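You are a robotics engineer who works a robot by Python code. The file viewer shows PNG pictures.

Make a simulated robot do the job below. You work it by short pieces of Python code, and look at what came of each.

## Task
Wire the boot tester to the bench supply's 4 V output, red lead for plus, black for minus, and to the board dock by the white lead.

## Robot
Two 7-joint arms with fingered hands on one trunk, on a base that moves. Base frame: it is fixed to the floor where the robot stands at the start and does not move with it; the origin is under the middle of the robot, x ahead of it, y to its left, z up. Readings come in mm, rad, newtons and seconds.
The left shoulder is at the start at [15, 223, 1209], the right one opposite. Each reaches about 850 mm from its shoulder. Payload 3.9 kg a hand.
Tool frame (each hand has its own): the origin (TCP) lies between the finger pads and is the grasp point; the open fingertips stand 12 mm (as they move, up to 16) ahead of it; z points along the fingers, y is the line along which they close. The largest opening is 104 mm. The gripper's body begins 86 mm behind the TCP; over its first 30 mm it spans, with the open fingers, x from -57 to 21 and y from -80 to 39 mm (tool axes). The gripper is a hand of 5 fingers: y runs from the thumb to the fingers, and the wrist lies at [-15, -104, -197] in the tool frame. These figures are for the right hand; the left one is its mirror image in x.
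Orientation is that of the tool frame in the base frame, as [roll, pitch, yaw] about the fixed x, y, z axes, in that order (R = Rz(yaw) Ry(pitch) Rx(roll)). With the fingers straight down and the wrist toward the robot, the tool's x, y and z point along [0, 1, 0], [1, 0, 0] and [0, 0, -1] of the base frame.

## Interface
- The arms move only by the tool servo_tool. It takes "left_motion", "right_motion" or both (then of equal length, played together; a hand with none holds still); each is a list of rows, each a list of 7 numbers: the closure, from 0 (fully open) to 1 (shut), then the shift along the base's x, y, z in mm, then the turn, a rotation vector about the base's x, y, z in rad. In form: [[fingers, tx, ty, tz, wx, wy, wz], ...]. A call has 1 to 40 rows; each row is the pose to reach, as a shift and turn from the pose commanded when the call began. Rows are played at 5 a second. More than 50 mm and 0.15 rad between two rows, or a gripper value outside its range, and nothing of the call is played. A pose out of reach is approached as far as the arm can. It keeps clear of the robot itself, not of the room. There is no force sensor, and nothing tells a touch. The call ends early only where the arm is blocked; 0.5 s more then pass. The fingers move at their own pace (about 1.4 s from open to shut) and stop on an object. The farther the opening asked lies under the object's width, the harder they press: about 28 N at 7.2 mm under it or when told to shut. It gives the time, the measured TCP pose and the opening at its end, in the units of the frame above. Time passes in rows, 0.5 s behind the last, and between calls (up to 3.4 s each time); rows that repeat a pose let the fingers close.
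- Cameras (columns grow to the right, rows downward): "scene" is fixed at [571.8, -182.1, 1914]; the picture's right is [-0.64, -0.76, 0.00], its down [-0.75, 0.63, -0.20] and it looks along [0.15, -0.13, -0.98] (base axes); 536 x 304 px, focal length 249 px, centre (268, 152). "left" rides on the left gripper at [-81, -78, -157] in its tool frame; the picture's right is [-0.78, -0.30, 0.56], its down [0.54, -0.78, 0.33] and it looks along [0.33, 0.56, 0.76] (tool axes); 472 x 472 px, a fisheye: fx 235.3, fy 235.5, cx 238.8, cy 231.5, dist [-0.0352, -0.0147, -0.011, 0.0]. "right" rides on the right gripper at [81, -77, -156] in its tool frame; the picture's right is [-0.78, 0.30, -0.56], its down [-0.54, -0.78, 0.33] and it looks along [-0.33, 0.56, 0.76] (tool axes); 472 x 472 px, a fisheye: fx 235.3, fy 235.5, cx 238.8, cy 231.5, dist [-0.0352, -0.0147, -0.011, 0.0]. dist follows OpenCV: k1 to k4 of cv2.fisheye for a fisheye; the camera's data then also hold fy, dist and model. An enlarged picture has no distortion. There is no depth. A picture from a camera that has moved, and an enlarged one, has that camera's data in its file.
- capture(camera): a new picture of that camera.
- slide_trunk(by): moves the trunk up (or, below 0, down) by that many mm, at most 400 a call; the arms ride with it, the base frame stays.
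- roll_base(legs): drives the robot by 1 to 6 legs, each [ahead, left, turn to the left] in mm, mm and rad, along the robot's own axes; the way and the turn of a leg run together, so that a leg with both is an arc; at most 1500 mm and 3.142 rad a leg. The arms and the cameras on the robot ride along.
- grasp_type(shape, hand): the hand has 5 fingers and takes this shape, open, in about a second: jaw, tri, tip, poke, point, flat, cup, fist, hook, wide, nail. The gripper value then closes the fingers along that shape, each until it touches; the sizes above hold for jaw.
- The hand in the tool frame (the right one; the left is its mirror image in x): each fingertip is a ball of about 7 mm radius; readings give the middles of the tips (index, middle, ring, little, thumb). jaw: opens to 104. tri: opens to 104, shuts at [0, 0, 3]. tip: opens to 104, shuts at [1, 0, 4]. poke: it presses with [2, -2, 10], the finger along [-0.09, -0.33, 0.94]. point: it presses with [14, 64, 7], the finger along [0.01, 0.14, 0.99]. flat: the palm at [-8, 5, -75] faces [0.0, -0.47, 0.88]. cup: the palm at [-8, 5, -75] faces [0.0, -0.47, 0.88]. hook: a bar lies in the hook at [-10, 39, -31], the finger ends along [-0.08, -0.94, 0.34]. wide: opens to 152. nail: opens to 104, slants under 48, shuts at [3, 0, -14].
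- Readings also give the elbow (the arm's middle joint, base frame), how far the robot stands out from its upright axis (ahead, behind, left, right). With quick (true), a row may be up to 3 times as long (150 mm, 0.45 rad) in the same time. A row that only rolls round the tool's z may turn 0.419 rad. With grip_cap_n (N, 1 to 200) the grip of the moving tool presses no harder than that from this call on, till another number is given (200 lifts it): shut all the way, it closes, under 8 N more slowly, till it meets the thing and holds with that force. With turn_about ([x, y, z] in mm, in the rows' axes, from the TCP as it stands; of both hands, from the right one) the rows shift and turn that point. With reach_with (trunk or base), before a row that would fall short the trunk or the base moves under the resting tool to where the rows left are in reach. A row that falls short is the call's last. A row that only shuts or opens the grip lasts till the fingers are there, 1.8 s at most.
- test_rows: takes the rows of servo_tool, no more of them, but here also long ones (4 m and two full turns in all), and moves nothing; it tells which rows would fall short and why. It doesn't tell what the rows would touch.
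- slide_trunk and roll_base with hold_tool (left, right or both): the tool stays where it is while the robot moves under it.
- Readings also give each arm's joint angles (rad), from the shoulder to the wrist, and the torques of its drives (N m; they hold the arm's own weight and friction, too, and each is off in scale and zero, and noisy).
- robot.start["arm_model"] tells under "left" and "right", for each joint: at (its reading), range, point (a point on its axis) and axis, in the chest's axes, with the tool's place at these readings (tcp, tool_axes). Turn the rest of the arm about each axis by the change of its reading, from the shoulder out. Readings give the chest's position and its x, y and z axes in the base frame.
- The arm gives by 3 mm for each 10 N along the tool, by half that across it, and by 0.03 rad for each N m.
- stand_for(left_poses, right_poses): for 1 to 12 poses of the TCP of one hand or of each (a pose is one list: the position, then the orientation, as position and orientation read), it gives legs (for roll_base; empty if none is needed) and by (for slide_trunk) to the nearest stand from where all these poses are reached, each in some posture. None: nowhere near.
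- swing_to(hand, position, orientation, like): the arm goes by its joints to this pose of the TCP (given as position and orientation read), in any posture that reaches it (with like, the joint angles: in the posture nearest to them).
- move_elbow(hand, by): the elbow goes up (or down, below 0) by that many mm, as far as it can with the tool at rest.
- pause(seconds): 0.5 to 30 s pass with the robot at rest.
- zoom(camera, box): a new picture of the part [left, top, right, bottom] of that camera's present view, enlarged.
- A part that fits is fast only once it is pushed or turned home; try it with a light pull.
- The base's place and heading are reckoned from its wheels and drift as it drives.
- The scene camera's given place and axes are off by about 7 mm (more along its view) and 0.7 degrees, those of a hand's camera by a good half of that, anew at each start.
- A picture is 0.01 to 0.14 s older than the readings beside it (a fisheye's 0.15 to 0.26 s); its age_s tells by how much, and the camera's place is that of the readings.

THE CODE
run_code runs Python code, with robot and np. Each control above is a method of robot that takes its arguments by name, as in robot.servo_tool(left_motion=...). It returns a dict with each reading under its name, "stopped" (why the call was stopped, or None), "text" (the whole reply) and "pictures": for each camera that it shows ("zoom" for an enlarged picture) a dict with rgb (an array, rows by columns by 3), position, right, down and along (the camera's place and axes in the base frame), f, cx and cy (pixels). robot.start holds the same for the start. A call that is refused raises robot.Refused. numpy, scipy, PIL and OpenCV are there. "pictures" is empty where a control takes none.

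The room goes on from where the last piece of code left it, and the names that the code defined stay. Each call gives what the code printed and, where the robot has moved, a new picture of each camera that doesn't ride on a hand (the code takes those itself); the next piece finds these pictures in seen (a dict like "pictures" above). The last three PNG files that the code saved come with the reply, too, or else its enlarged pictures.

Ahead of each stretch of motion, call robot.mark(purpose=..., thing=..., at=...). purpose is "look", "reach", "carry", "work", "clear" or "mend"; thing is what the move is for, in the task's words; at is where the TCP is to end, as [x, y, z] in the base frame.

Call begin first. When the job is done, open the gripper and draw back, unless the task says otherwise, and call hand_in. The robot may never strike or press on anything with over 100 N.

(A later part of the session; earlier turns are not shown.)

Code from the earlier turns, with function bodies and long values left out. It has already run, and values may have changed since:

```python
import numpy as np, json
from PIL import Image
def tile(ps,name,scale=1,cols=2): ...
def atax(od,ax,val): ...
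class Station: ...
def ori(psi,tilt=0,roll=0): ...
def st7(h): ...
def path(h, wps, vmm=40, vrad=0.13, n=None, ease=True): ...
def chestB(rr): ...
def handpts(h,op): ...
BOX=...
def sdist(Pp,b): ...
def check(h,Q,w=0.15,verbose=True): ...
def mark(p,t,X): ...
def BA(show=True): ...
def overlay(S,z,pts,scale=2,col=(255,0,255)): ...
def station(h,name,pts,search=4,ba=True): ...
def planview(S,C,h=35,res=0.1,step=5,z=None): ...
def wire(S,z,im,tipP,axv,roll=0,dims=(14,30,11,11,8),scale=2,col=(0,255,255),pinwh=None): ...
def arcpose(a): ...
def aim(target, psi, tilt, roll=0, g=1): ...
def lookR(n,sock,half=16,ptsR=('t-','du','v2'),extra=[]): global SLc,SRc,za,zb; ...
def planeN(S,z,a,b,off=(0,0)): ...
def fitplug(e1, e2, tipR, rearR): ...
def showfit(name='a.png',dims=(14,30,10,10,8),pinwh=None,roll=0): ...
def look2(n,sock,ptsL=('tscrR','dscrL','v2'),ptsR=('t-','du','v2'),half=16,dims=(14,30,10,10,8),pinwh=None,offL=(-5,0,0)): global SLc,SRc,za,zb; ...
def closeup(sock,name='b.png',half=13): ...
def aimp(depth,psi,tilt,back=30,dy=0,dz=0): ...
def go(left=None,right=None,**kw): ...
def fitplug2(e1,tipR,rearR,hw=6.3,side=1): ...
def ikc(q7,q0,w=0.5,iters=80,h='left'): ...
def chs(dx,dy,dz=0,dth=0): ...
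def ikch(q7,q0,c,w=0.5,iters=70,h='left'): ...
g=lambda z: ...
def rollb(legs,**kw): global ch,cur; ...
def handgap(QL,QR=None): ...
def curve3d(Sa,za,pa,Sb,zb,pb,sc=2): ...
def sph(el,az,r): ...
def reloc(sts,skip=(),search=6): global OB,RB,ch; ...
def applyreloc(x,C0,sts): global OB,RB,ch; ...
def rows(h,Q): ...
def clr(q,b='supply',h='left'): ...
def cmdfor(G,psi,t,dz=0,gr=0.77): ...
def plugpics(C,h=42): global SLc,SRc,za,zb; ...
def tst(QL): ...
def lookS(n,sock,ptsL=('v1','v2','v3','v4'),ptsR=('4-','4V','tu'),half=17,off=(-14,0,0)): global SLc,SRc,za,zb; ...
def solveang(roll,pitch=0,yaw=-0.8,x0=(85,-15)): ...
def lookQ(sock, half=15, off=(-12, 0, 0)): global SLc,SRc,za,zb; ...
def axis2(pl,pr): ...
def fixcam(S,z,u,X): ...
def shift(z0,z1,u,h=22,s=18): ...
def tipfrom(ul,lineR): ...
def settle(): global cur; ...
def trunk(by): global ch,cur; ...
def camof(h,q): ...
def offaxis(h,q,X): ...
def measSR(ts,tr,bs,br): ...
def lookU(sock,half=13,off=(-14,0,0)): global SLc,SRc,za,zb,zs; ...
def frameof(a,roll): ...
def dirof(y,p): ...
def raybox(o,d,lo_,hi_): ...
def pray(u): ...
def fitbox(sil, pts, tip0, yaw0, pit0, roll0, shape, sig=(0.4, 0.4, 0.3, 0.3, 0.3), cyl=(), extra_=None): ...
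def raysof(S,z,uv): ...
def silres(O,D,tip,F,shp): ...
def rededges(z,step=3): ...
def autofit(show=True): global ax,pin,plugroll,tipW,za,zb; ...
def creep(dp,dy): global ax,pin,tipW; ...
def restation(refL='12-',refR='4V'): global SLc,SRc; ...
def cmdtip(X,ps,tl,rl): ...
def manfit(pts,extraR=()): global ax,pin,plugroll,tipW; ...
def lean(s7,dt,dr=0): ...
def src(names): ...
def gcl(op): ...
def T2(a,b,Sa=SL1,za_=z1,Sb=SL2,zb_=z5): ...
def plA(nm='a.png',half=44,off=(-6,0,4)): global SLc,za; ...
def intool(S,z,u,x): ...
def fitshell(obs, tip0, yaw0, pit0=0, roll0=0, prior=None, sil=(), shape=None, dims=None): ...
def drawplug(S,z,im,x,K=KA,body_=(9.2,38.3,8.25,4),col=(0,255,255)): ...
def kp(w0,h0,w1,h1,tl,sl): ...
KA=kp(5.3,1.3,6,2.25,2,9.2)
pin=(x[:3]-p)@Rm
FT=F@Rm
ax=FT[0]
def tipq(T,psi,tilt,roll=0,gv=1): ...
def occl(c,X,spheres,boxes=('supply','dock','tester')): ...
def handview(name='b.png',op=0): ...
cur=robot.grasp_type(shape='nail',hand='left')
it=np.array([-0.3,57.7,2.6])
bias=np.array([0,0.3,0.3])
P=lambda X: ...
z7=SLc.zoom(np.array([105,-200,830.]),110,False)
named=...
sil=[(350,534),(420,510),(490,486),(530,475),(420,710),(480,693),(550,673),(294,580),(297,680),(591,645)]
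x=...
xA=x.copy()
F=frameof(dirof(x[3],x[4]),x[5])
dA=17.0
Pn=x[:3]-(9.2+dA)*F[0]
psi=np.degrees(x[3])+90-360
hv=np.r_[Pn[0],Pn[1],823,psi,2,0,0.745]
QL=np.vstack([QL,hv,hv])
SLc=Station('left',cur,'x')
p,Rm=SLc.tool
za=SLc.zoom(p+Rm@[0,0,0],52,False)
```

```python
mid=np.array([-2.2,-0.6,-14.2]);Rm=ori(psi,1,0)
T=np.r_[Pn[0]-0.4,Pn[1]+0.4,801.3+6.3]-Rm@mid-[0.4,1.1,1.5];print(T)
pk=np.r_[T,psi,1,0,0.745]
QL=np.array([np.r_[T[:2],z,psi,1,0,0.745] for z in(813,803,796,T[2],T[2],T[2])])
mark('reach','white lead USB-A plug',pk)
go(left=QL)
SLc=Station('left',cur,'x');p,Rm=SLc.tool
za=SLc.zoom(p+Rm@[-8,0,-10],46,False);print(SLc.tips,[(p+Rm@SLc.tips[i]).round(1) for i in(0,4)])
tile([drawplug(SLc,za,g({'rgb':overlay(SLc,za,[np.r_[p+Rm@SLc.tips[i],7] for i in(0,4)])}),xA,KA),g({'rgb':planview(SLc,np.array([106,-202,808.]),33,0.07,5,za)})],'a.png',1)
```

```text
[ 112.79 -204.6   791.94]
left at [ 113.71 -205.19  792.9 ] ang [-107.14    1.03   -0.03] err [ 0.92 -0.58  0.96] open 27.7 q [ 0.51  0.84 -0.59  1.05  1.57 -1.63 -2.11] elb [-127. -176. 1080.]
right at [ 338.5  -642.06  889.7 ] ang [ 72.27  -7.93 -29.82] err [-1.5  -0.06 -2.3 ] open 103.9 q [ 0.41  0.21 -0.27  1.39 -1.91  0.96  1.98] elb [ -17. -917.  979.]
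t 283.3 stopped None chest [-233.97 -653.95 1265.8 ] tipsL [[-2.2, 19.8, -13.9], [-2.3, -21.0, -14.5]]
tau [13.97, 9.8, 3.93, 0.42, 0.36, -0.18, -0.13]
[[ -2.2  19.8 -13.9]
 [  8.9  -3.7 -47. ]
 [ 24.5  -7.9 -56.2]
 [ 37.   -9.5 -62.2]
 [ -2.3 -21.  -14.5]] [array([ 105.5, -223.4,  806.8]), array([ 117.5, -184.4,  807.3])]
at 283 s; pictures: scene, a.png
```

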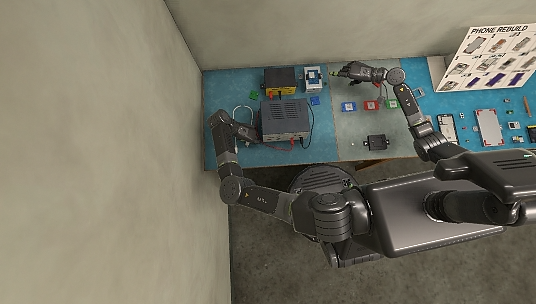

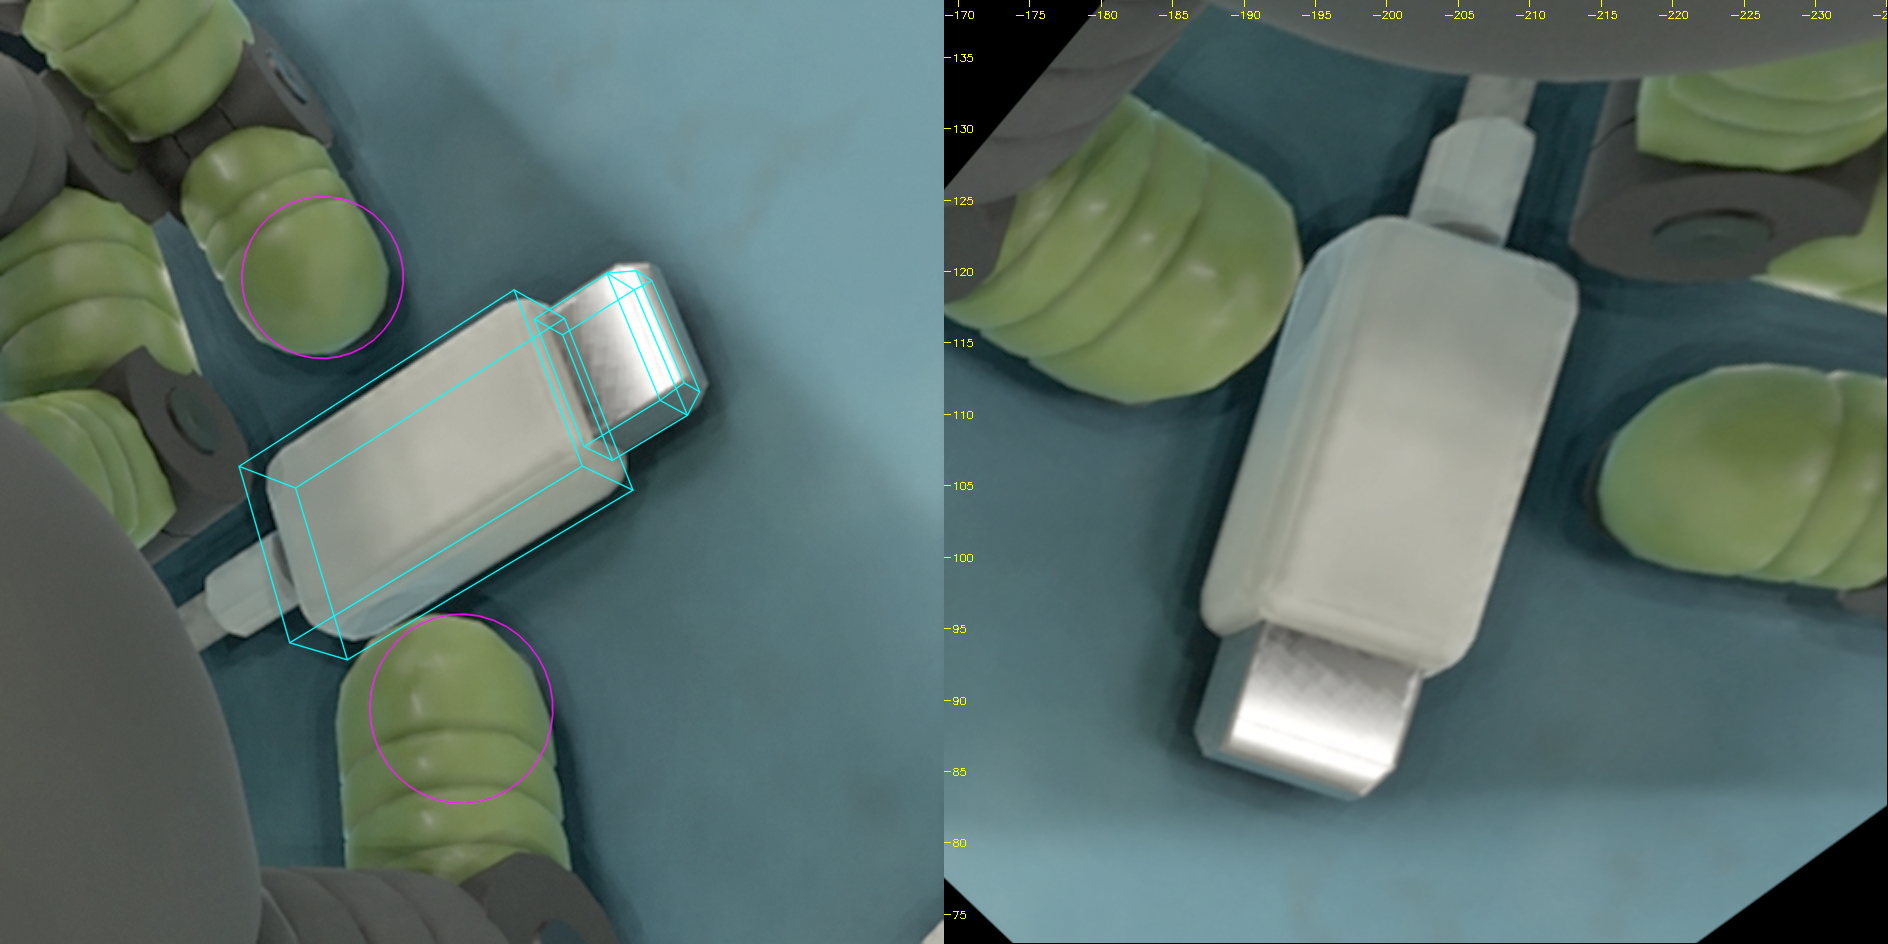

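```python
s0=st7('left');b=np.r_[s0[0],s0[1]+0.8,s0[2]-0.5,s0[3:6],1]
mark('reach','white lead USB-A plug',b)
go(left=np.array([b,b,b,b,b]),grip_cap_n=6)
SLc=Station('left',cur,'x');p,Rm=SLc.tool
za=SLc.zoom(p+Rm@[-8,0,-12],42,False);print(SLc.tips,[(p+Rm@SLc.tips[i]).round(1) for i in(0,4)])
tile([g({'rgb':overlay(SLc,za,[])}),drawplug(SLc,za,g({'rgb':overlay(SLc,za,[np.r_[p+Rm@SLc.tips[i],7] for i in(0,4)])}),xA,KA)],'a.png',1)
```

```text
left at [ 113.17 -204.96  793.8 ] ang [-107.02    1.03   -0.03] err [ 0.39 -1.16  2.36] open 14.4 q [ 0.51  0.84 -0.58  1.05  1.57 -1.63 -2.12] elb [-127. -176. 1080.]
right at [ 338.74 -641.88  889.7 ] ang [ 72.27  -7.93 -29.82] err [-1.26  0.12 -2.3 ] open 103.9 q [ 0.41  0.21 -0.27  1.39 -1.91  0.96  1.98] elb [ -17. -917.  979.]
t 284.9 stopped None chest [-233.53 -653.87 1265.8 ] tipsL [[-3.1, 14.0, -14.1], [-2.8, -14.9, -16.1]]
tau [13.14, 10.29, 3.33, 0.1, 0.24, -0.56, -0.1]
[[ -3.1  14.  -14.1]
 [  9.3  -3.6 -53. ]
 [ 24.7  -7.5 -60.1]
 [ 36.4  -8.2 -65.8]
 [ -2.8 -14.9 -16.1]] [array([ 105.9, -217.4,  807.9]), array([ 114.6, -189.8,  809.8])]
at 285 s; pictures: scene, a.png
```

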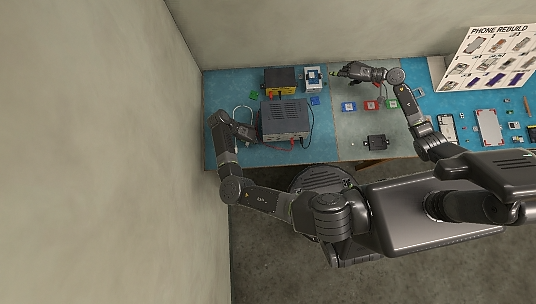

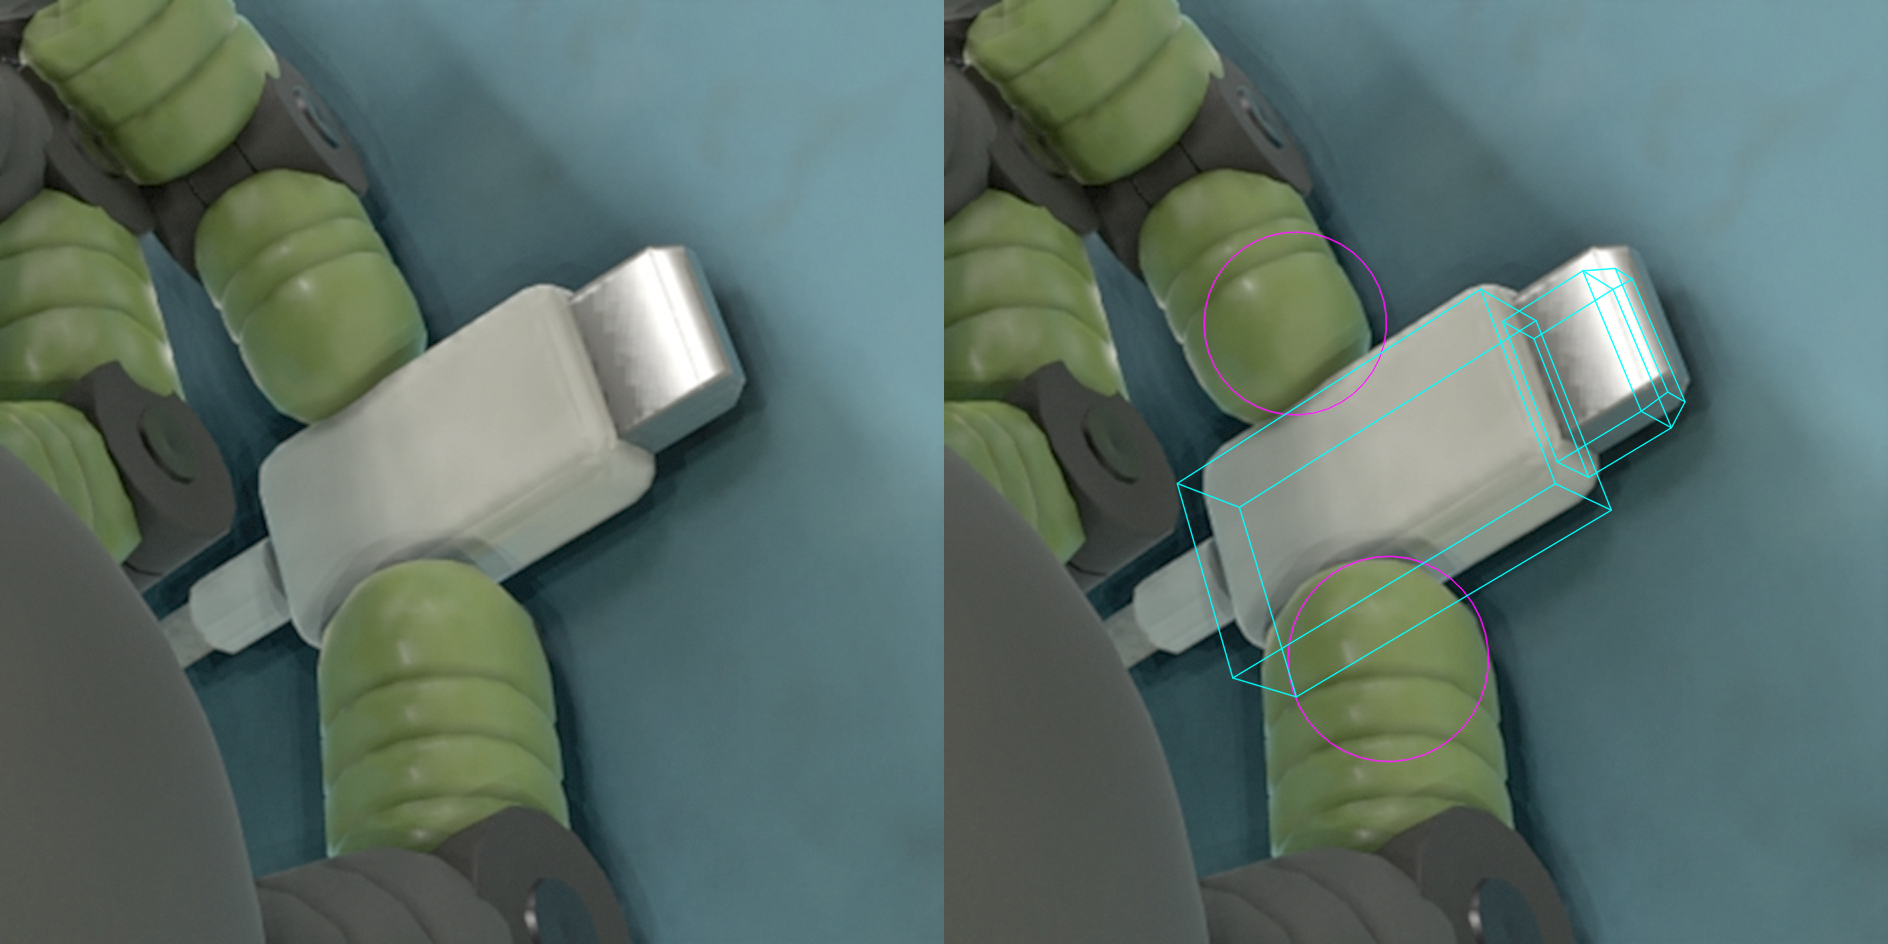

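```python
s0=st7('left');z0_=za;S0_=SLc
QL=np.array([np.r_[s0[0]+dx,s0[1],s0[2]+dz,s0[3:]] for dx,dz in((0,6),(0.5,14),(1,22),(1,24),(1,24),(1,24))])
mark('carry','white lead USB-A plug',QL[-1])
go(left=QL,grip_cap_n=8)
SLc=Station('left',cur,'x');p,Rm=SLc.tool
za=SLc.zoom(p+Rm@[-8,0,-12],42,False);print(SLc.tips[[0,4]],shift(z0_,za,(670,330)),shift(z0_,za,(330,540)))
tile([g({'rgb':overlay(S0_,z0_,[])}),g({'rgb':overlay(SLc,za,[])})],'a.png',1)
```

```text
left at [ 114.94 -204.15  814.2 ] ang [-107.02    1.03   -0.03] err [ 1.15 -0.35 -1.24] open 12.9 q [ 0.51  0.88 -0.57  1.11  1.59 -1.66 -2.06] elb [-134. -170. 1086.]
right at [ 338.9  -641.76  889.6 ] ang [ 72.27  -7.93 -29.82] err [-1.1   0.24 -2.4 ] open 103.9 q [ 0.41  0.21 -0.27  1.39 -1.91  0.96  1.98] elb [ -17. -917.  979.]
t 286.2 stopped None chest [-232.65 -653.21 1267.5 ] tipsL [[-2.1, 13.2, -13.6], [-3.3, -15.3, -15.5]]
tau [14.62, 10.15, 4.27, 0.55, 0.96, -0.55, -0.07]
[[ -2.1  13.2 -13.6]
 [ -3.3 -15.3 -15.5]] (array([  2., -10.]), 0.99) (array([ 4., -2.]), 0.93)
at 286 s; pictures: scene, a.png
```

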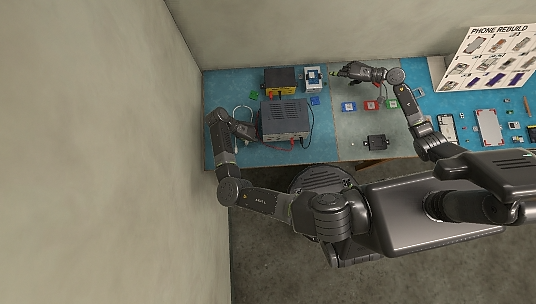

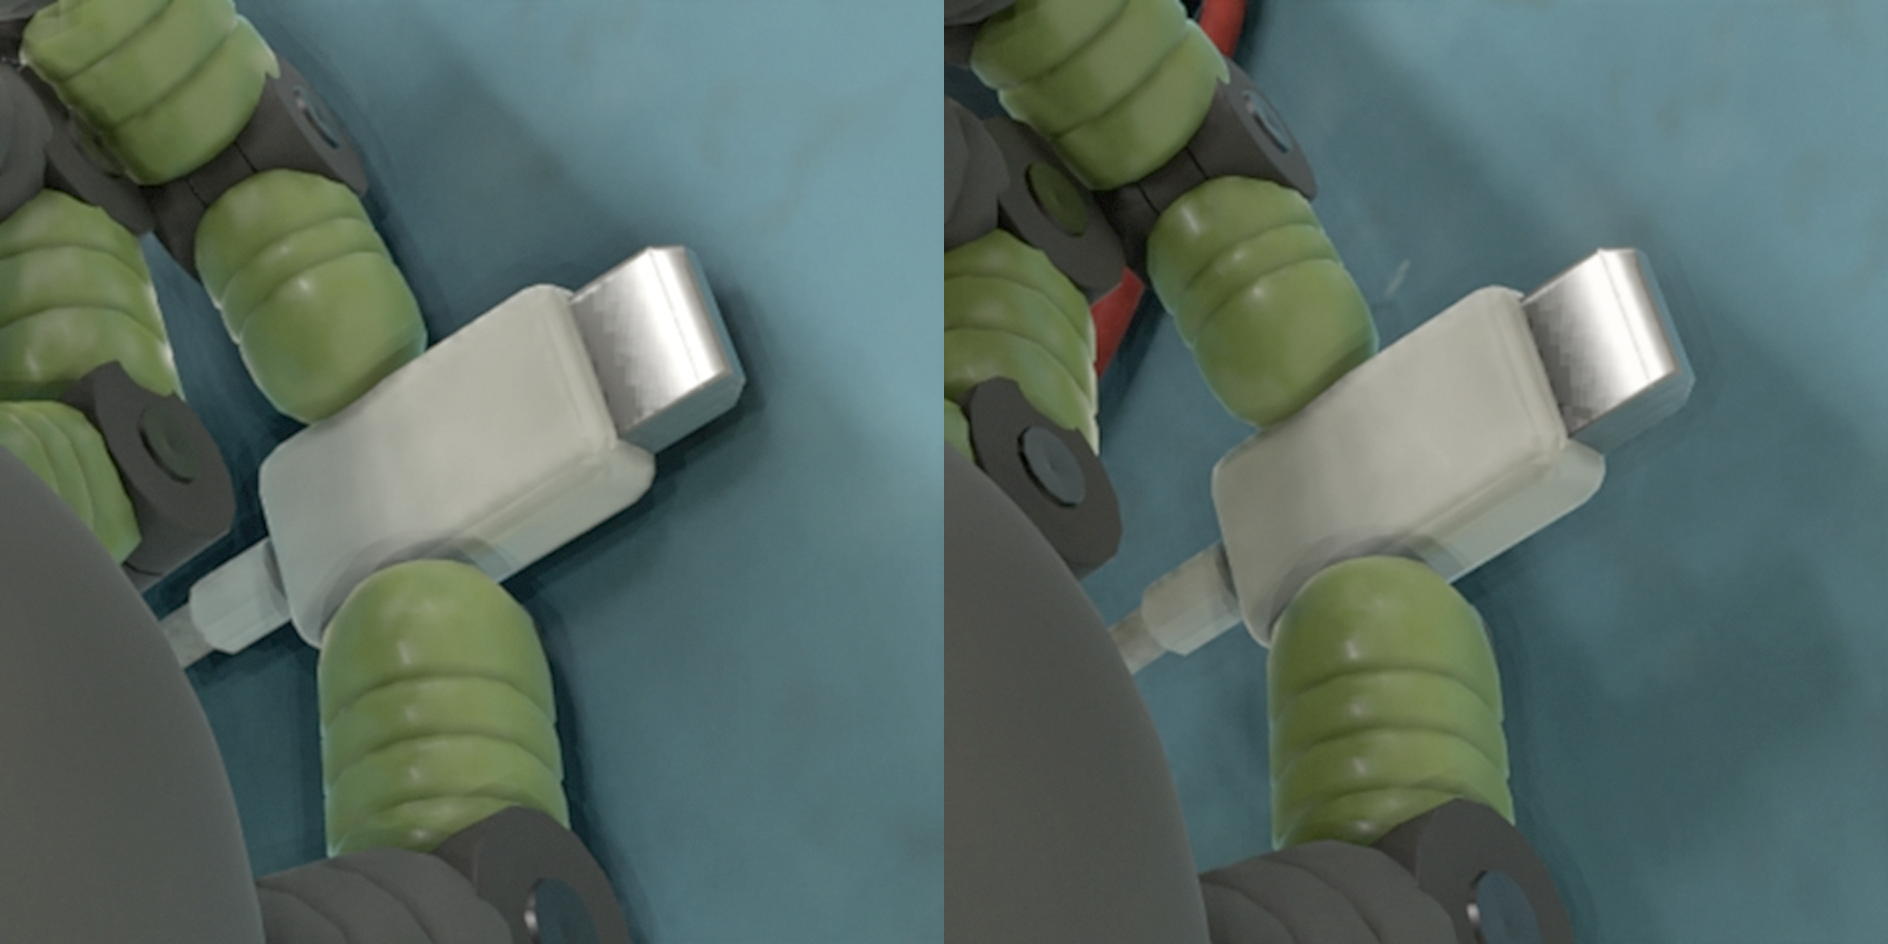

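```python
z1_=za
SLc=Station('left',cur,'x');p,Rm=SLc.tool
za=SLc.zoom(p+Rm@[-8,0,-12],42,False);print(shift(z1_,za,(670,330)),shift(z1_,za,(330,540)))
named={'tipI':(688,249),'tipT':(735,367),'tapI':(657,250),'tapT':(707,382),'baseI':(576,297),'baseT':(624,436),'baseTb':(660,455),'tipTb':(750,378),'tapTb':(742,402)}
sil=[(470,325),(510,302),(548,286),(300,441),(268,485),(280,560),(560,551),(620,513),(660,478)]
x=fitshell([(u,KA[k]) for k,u in named.items()],[86,-195,826],163,sil=sil,shape=(9.2,38.3,8.25,4,2.0))
def setgrip(x):
    global pin,FT,ax
    p,Rm=SLc.tool;F=frameof(dirof(x[3],x[4]),x[5]);pin=(x[:3]-p)@Rm;FT=F@Rm;ax=FT[0]
    print('pin',pin,'pinch pt',pin-27*ax,'gamma',round(np.degrees(np.arcsin(-ax[2])),1),'yaw off',round(np.degrees(np.arcsin(ax[1])),1),'roll off',round(np.degrees(np.arcsin(FT[1,2])),1))
setgrip(x)
tile([g({'rgb':overlay(SLc,za,[])}),drawplug(SLc,za,g({'rgb':overlay(SLc,za,[])}),x,KA)],'a.png',1)
```

```text
(array([0., 0.]), 1.0) (array([0., 0.]), 0.99)
tip [  85.52 -192.84  827.7 ] +- [0.3  0.83 1.3 ] ypr [162.8  -1.5  -5. ] +- [0.5 0.9 1.3] cost 8.7
pin [-31.2   -2.19 -14.07] pinch pt [ -4.2   -2.13 -14.29] gamma -0.5 yaw off -0.1 roll off 5.1
at 286 s; pictures: a.png
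```

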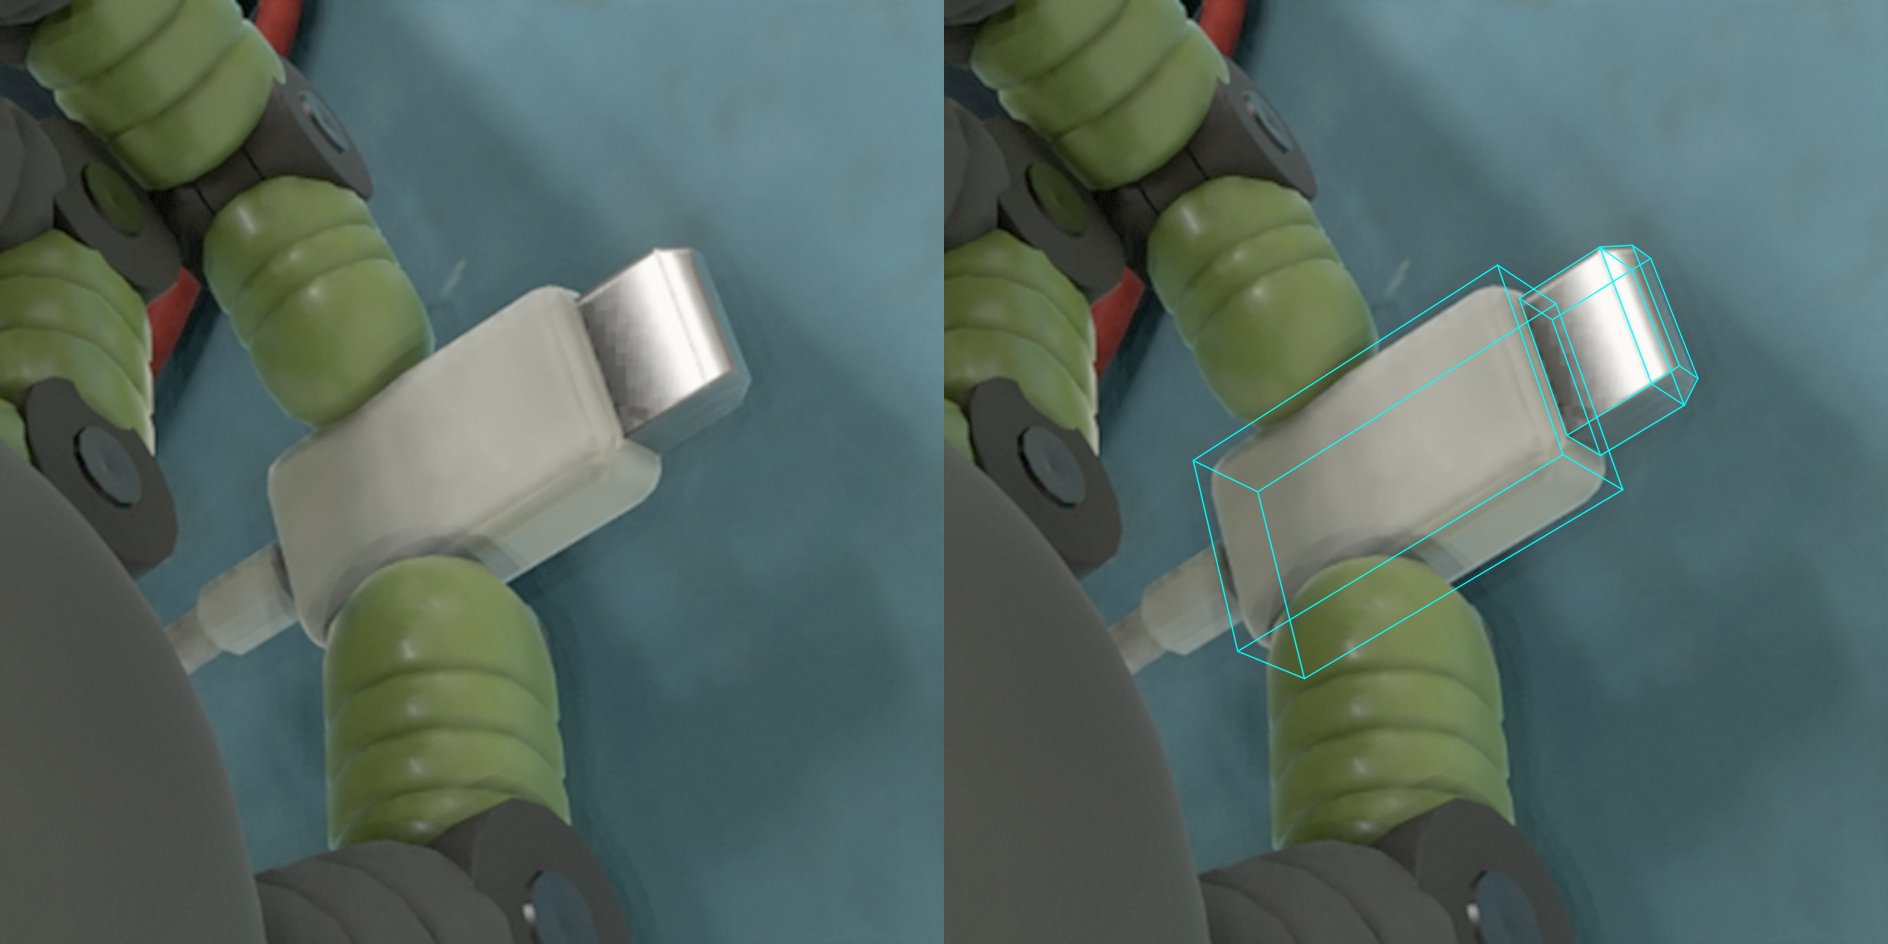

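```python
_hp=handpts if 'tipshape' not in globals() else _hp
tipshape={'left':'nail','right':'tip'}
def handpts(h,op):
    P_=_hp(h,op)
    if tipshape[h]=='nail' and op<48:
        o=op/2+7;sg=1 if h=='left' else -1
        P_[0]=(-3*sg,o,-14,7);P_[1]=(-3*sg,-o,-15,7);P_[3]=(-4*sg,o+14,-17,8);P_[2]=(-6*sg,o+26,-30,9);P_[5]=(-3*sg,-o-24,-18,10);P_[6]=(-6*sg,-o-28,-50,12)
    return P_
pp=np.array([-3,-1.5,-14.3])
W=lambda X,Y,Z,ps,t,r=0:np.r_[np.array([X,Y,Z])-ori(ps,t,r)@pp,ps,t,r,1]
wps=[W(118,-204,865,-96,-2),W(148,-218,912,-60,-5),W(203,-266,948,-18,-3),W(275,-312,944,16,2),W(326,-361,916,48,5),W(319,-398,895,74,6)]
QL=path('left',wps,vmm=25,vrad=0.135);ch=chestB(cur)
Qg=QL.copy();Qg[:,6]=0.86
check('left',Qg,0.1);handgap(Qg);print([clr(q) for q in Qg]);print(tst(QL))
QLall=QL.copy();k=int(np.argmax(QL[:,3]>-52));print(k,QL[k],len(QL))
QL=path('left',[wps[0],QLall[k]],vmm=25,vrad=0.135);QL=np.vstack([QL,QL[-1]])
mark('carry','white lead USB-A plug',wps[-1])
z1_=za;S1_=SLc
go(left=QL,grip_cap_n=9)
SLc=Station('left',cur,'x');p,Rm=SLc.tool
za=SLc.zoom(p+Rm@[-8,0,-12],42,False);print(SLc.tips[[0,4]],shift(z1_,za,(670,330)),shift(z1_,za,(330,540)))
SSc=Station('scene',cur,'sc');z3=SSc.zoom(np.array([200,-220,820.]),55,False)
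tile([g({'rgb':overlay(SLc,za,[])}),g(SLc.base).repeat(2,0).repeat(2,1)],'a.png',1);tile([g(z3)],'c.png',2,1)
```

```text
left 26 rows ikerr 0.0 q [ 0.87  0.19 -0.9   1.15  0.12 -1.89  1.68] elbow [  28. -349. 1068.] {'table': (33, 'itip', 0), 'supply': (10, 'iPIP', 6), 'tester': (8, 'itip', 25)}
handgap (120, 'cam', 'iDIP', 25)
[' 19 mPIP  ', ' 18 mPIP  ', ' 17 iPIP  ', ' 15 iPIP  ', ' 13 iPIP  ', ' 11 iPIP  ', ' 10 iPIP  ', ' 10 iPIP  ', ' 13 iPIP  ', ' 12 iDIP  ', ' 14 iDIP  ', ' 16 itip  ', ' 15 itip  ', ' 15 itip  ', ' 14 itip  ', ' 14 tIP   ', ' 13 tIP   ', ' 10 tIP   ', ' 13 tIP   ', ' 26 tIP   ', ' 37 tIP   ', ' 43 tIP   ', ' 42 lPIP  ', ' 33 lPIP  ', ' 26 lPIP  ', ' 22 lPIP  ']
every row is in reach
8 [ 166.19 -230.3   913.72  -45.63   -4.69    0.      1.  ] 26
left at [ 166.03 -229.67  913.7 ] ang [-45.6   -4.87  -0.03] err [-0.16  0.63 -0.02] open 12.5 q [ 0.33  1.07 -0.36  1.57  1.62 -1.17 -0.82] elb [-188. -137. 1118.]
right at [ 338.68 -641.8   889.7 ] ang [ 72.27  -7.93 -29.82] err [-1.32  0.2  -2.3 ] open 103.9 q [ 0.41  0.21 -0.27  1.4  -1.91  0.96  1.98] elb [ -16. -915.  980.]
t 288.7 stopped None chest [-233.82 -652.97 1265.2 ] tipsL [[-4.1, 12.5, -14.2], [-3.3, -15.3, -15.5]]
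tau [12.18, 12.2, 6.87, 0.84, 0.72, 0.17, -0.05]
[[ -4.1  12.5 -14.2]
 [ -3.3 -15.3 -15.5]] (array([ 16., -14.]), 0.84) (array([ 12., -32.]), 0.86)
at 289 s; pictures: scene, a.png, c.png
```

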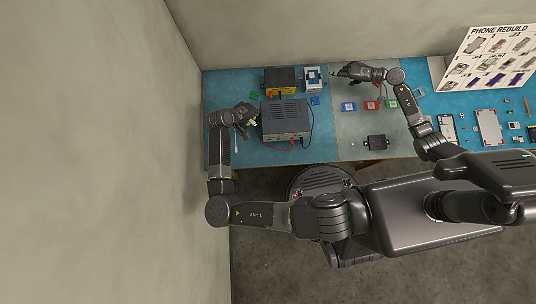

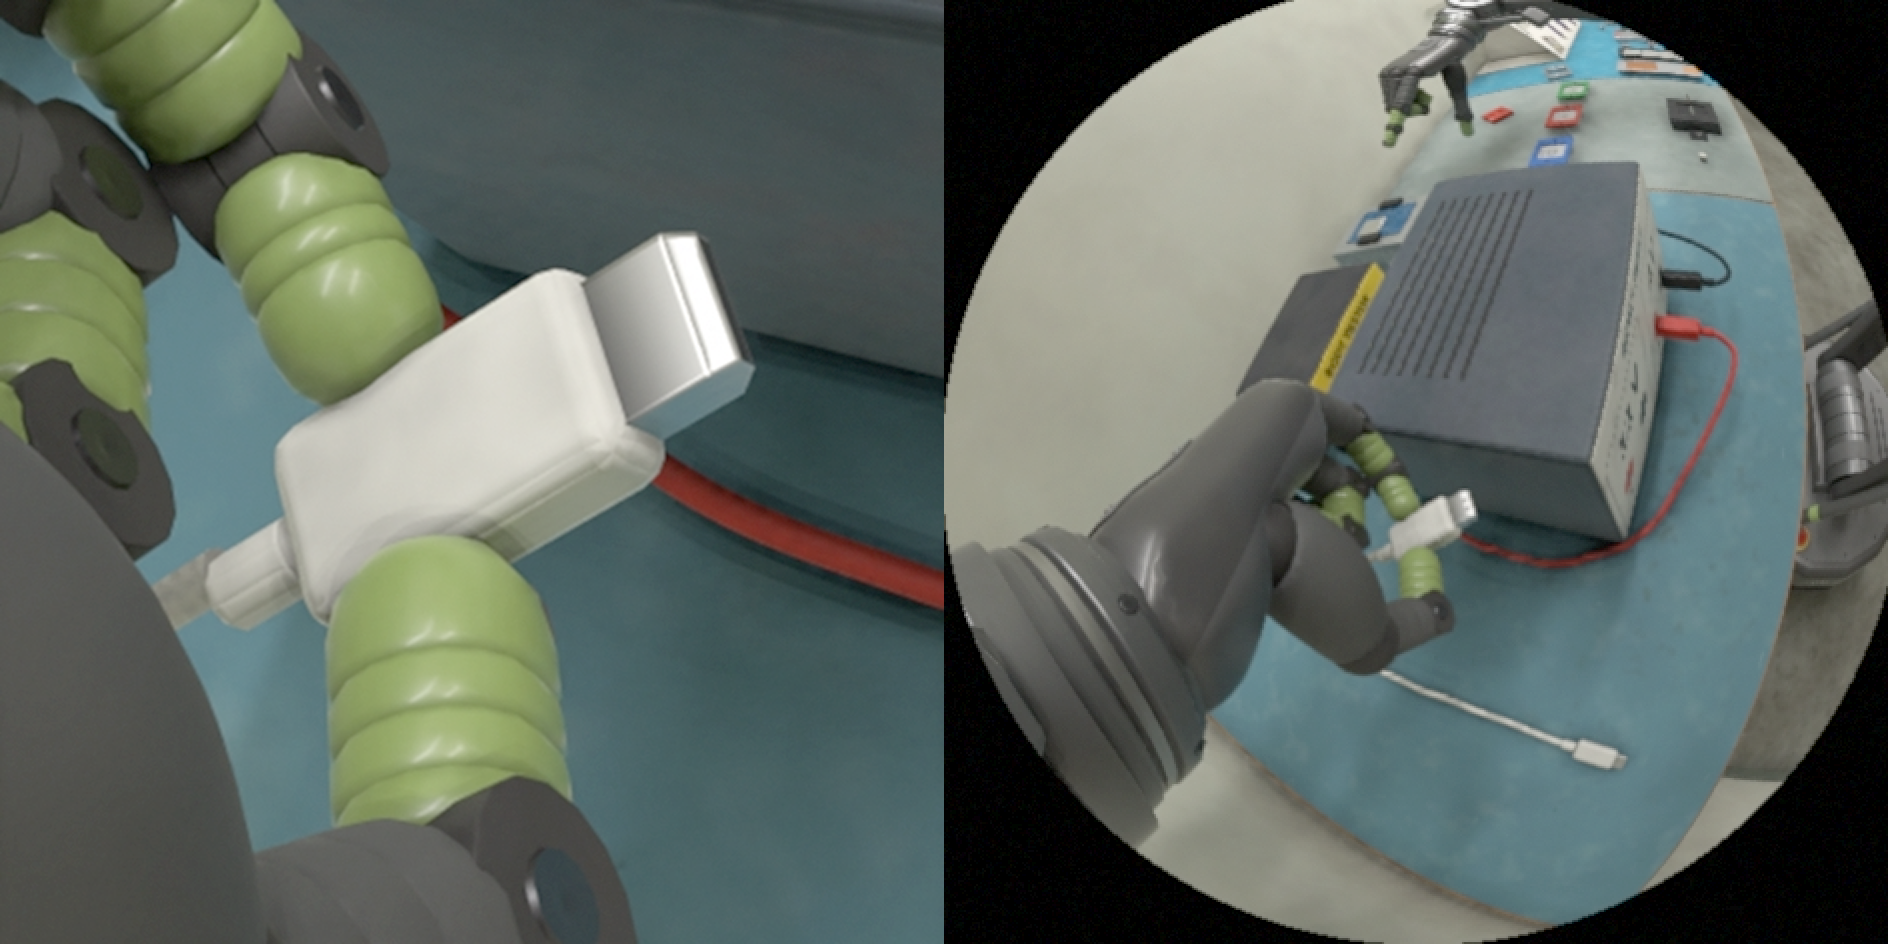

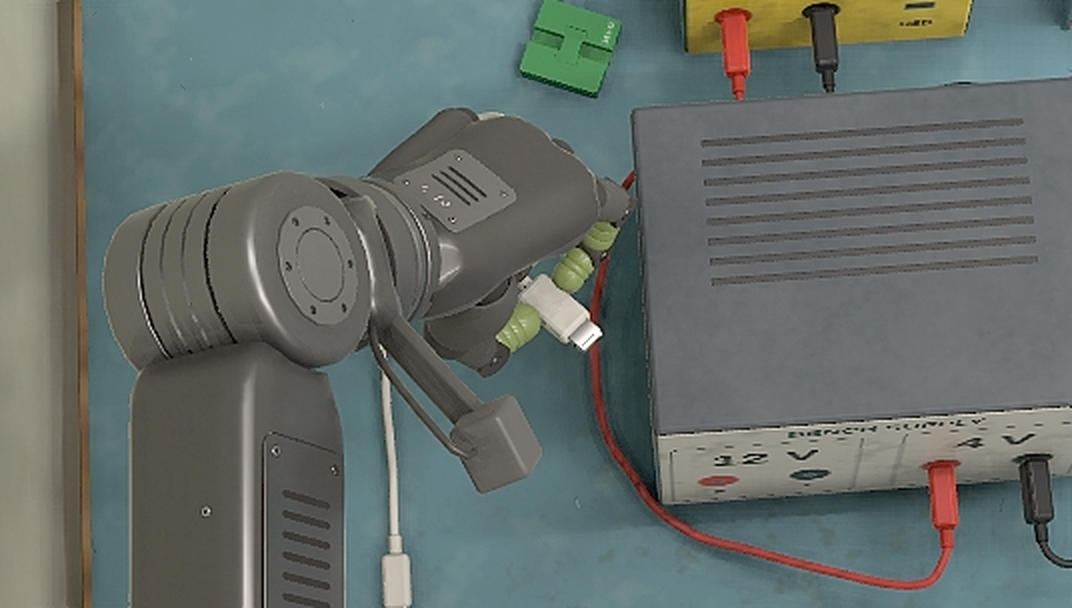

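```python
wps=[W(205,-266,950,-16,-3),W(275,-312,945,16,2),W(326,-361,917,48,5),W(319,-398,896,74,6)]
QL=path('left',wps,vmm=25,vrad=0.135);QL=np.vstack([QL,QL[-1],QL[-1]])
Qg=QL.copy();Qg[:,6]=0.86;print([clr(q).split()[0] for q in Qg]);print([int(min(sdist((q[:3]+ori(*q[3:6])@pin)[None],BOX[b])[0] for b in('supply','tester'))) for q in QL],tst(QL))
z1_=za
mark('carry','white lead USB-A plug',QL[-1])
go(left=QL)
SLc=Station('left',cur,'x');p,Rm=SLc.tool
za=SLc.zoom(p+Rm@[-8,0,-12],42,False);print(SLc.tips[[0,4]],shift(z1_,za,(670,330)),shift(z1_,za,(330,540)))
SRc=Station('right',cur,'R');zb=SRc.zoom(np.array([305,-405,880.]),36,False)
tile([g({'rgb':overlay(SLc,za,[])}),g({'rgb':overlay(SRc,zb,[np.r_[p+Rm@pin,0.5]])})],'a.png',1)
SSc=Station('scene',cur,'sc');z3=SSc.zoom(np.array([230,-280,820.]),60,False);tile([g(z3)],'c.png',2.5,1)
zl=SLc.zoom(np.array([265,-370,875.]),110,False);tile([np.clip(255*(np.asarray(zl['rgb'])/255.)**0.55,0,255).astype(np.uint8)],'b.png',2,1)
```

```text
['13', '13', '16', '18', '17', '17', '16', '15', '13', '10', '15', '27', '38', '43', '43', '33', '26', '22', '22', '22']
[21, 18, 21, 25, 26, 25, 23, 23, 35, 49, 54, 45, 37, 30, 24, 18, 14, 12, 12, 12] every row is in reach
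left at [ 315.71 -394.34  883.3 ] ang [73.93  6.25  0.09] err [0.6  0.98 1.21] open 12.2 q [ 0.78  0.1  -0.66  1.16 -0.15 -1.89  1.51] elb [  14. -378. 1042.]
right at [ 338.6  -642.86  889.1 ] ang [ 72.28  -7.94 -29.93] err [-1.4  -0.86 -2.9 ] open 103.9 q [ 0.41  0.21 -0.27  1.4  -1.91  0.96  1.98] elb [ -17. -917.  981.]
t 293.4 stopped None chest [-231.3 -656.2 1265.9] tipsL [[-4.1, 12.5, -14.2], [-3.3, -15.3, -15.5]]
tau [20.26, 1.03, 2.16, 2.61, -0.69, -0.29, -0.18]
[[ -4.1  12.5 -14.2]
 [ -3.3 -15.3 -15.5]] (array([ 4., 10.]), 0.9) (array([18.,  2.]), 0.7)
at 293 s; pictures: scene, a.png, c.png, b.png
```

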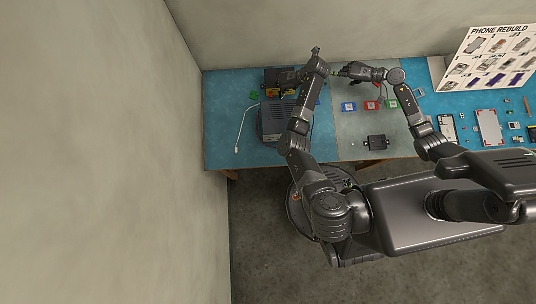

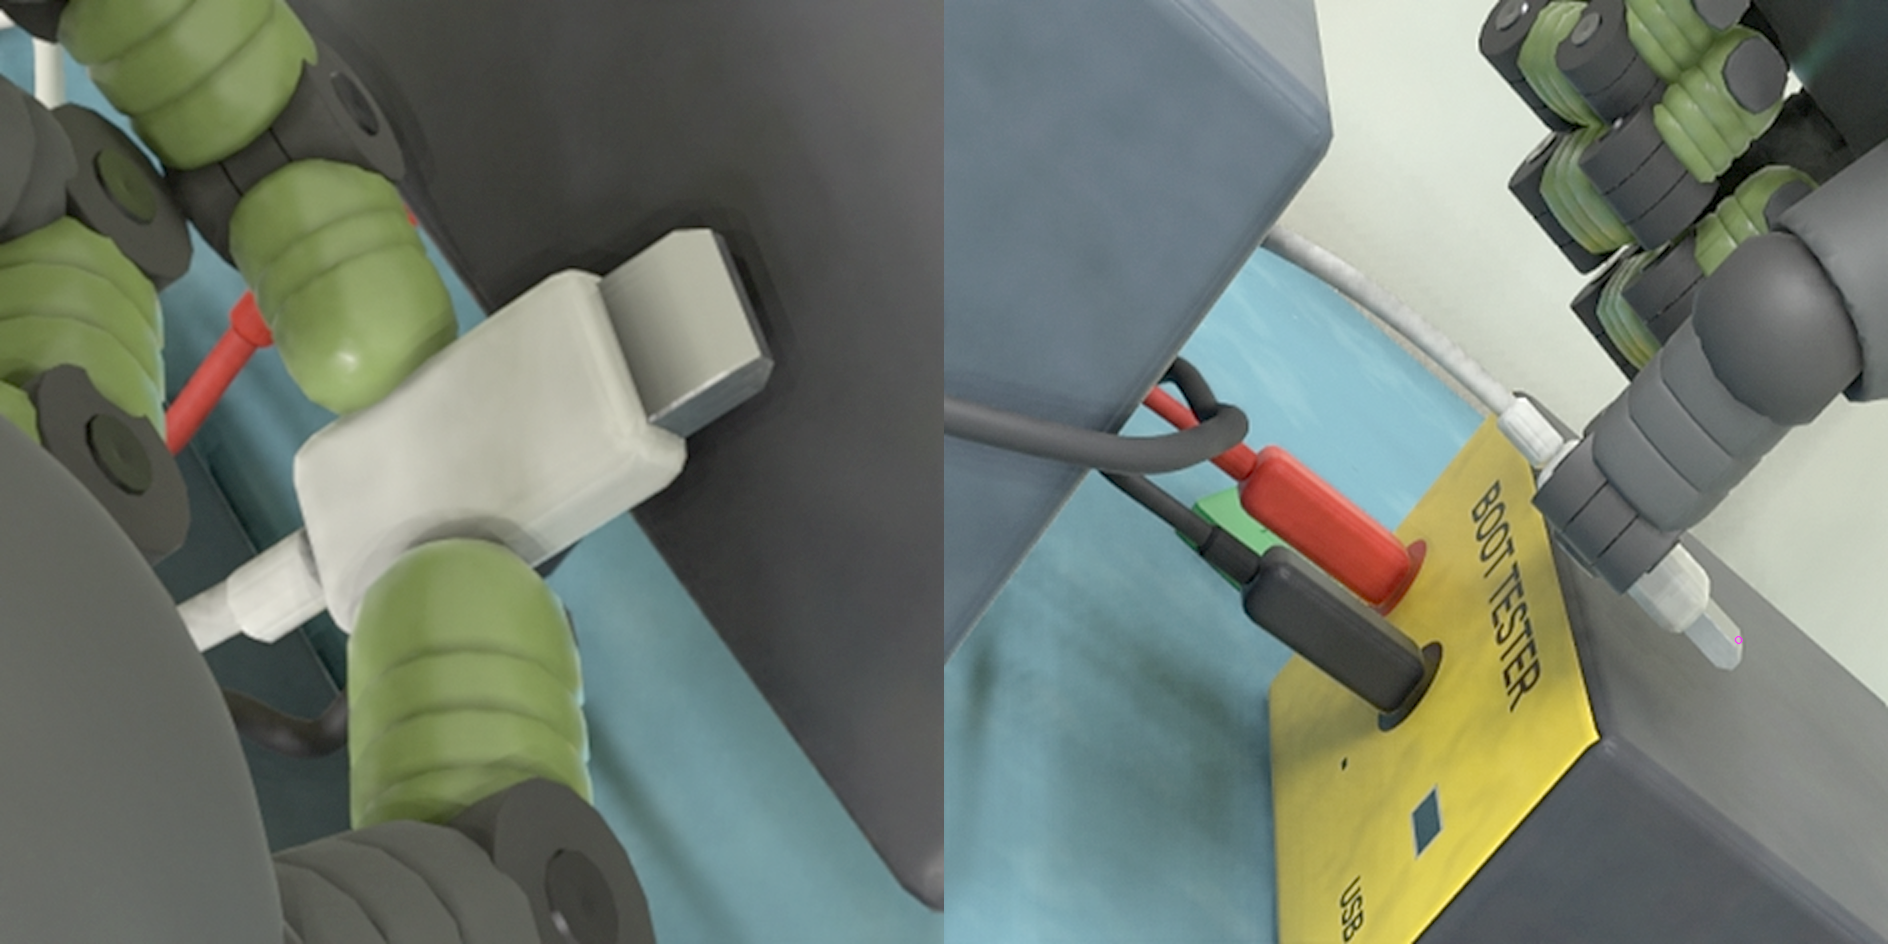

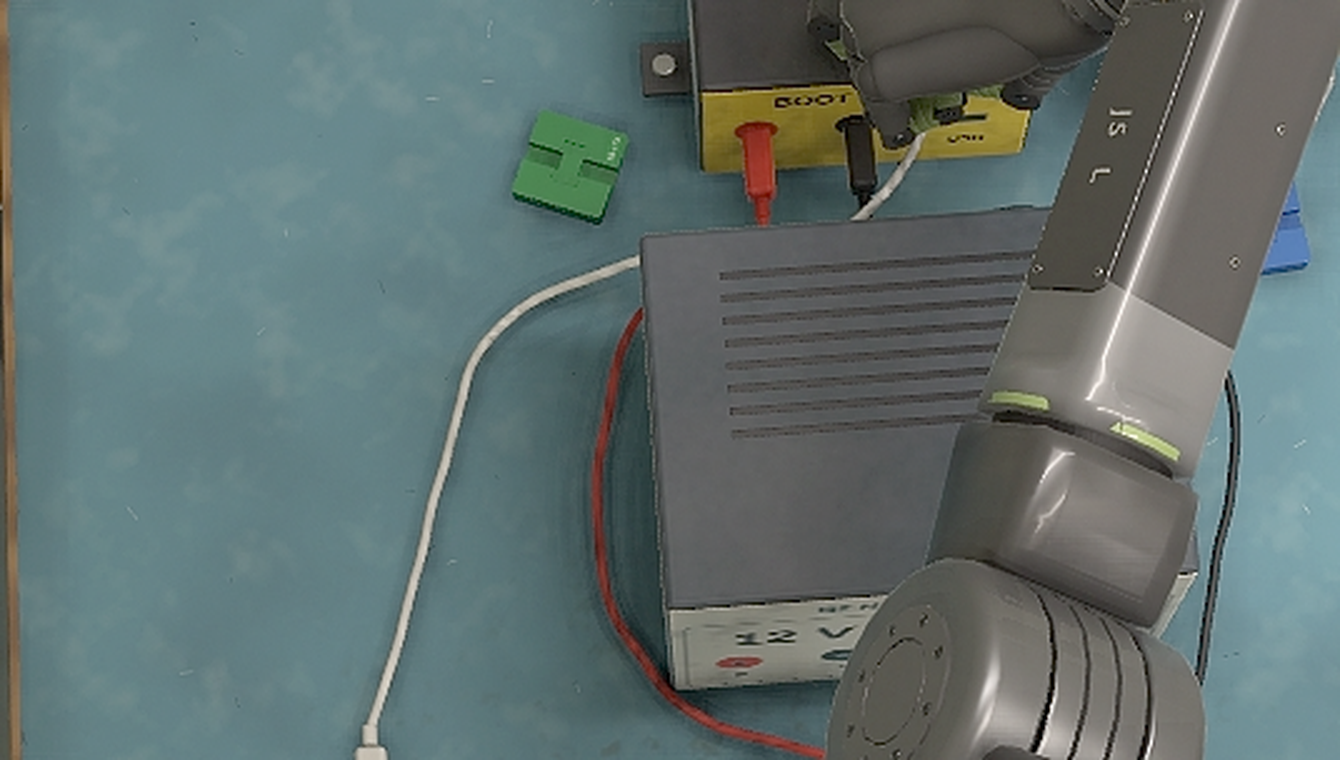

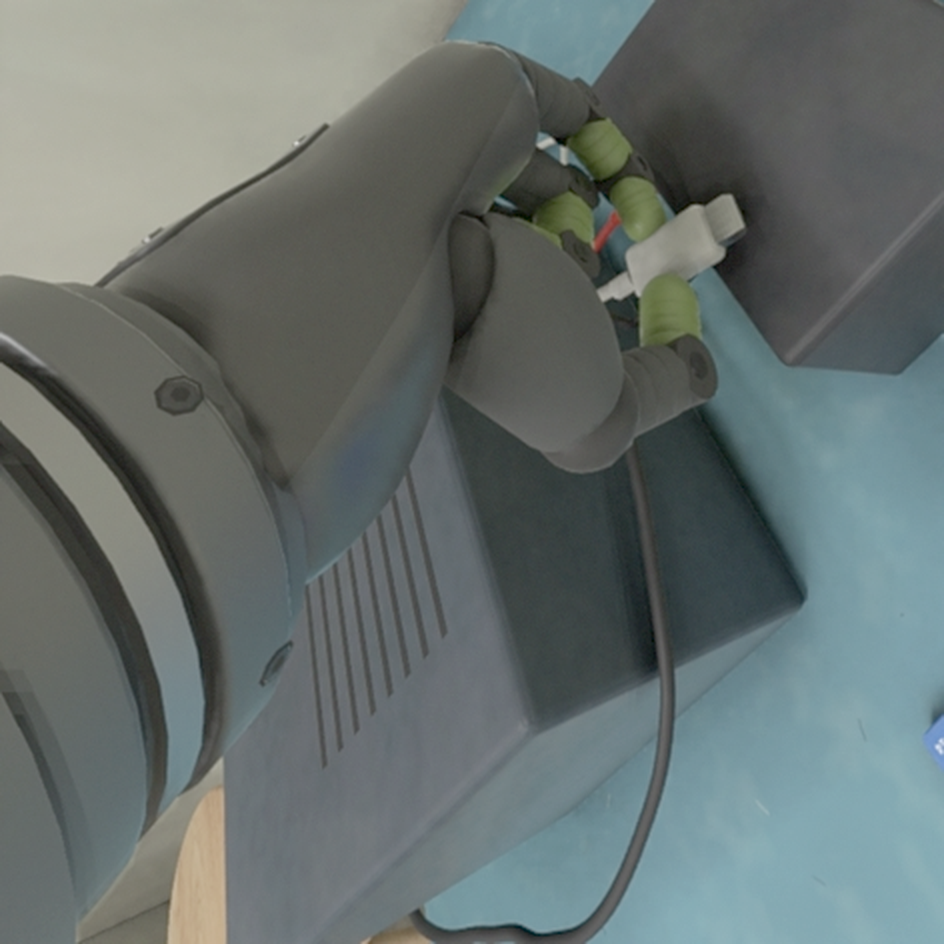

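```python
SLc=station('left','Lw5',['v2','v4','tscrR','cFR','pcb1','pcb2','dscrL'],4,False);SRc=station('right','Rw5',['tu','tR','du','dB','dK','v2','chip','pcb1'],4,False);BA(2)
p,Rm=SLc.tool
za=SLc.zoom(p+Rm@[-8,0,-12],42,False);zb=SRc.zoom(p+Rm@[-10,0,-14],17,False)
tile([g({'rgb':overlay(SLc,za,[])}),g({'rgb':overlay(SRc,zb,[])})],'a.png',1)
zl=SLc.zoom(np.array([262,-420,865.]),66,False);zr=SRc.zoom(np.array([268,-430,868.]),24,False)
tile([np.clip(255*(overlay(SLc,zl,[])/255.)**0.5,0,255).astype(np.uint8),g({'rgb':overlay(SRc,zr,[])})],'c.png',1)
zh=handview('b.png',13)
```

```text
Lw5 matched ['v2', 'v4', 'dscrL', 'pcb1', 'pcb2', 'tscrR', 'cFR']
Rw5 matched ['v2', 'v4', 'chip', 'pcb1', 'pcb2', 'dK']
cost 365.0
left [ 0.08  1.58 -8.05  4.75 -1.31 -1.56]
right [ -1.28   1.16 -10.98  -3.71  -4.31   1.82]
scene [-3.62 -1.45 -2.52  2.36  1.16 19.1 ]
Lw5 [ 1.81 -0.69 -0.99 -0.29  2.01 -0.1 ] {'tscrR': 0.4} 7
Rw5 [ 0.83  0.33  1.54 -1.18  1.84 -0.29] {} 6
{'t+': [328.3, -325.9, 841.7], 't-': [327.7, -367.9, 841.7], 'tu': [326.7, -414.7, 841.8], 'du': [324.7, -527.8, 842.1], '4+': [101.3, -401.5, 841.9], '4-': [100.9, -443.3, 841.9], 'v1': [231.8, -303.2, 924.8], 'v2': [230.5, -443.0, 924.9], 'scA': [405.6, -216.9, 800.1], 'chip': [367.8, -596.1, 800.5], 'tscrL': [379.2, -289.7, 806.2]}
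at 293 s; pictures: a.png, c.png, b.png
```

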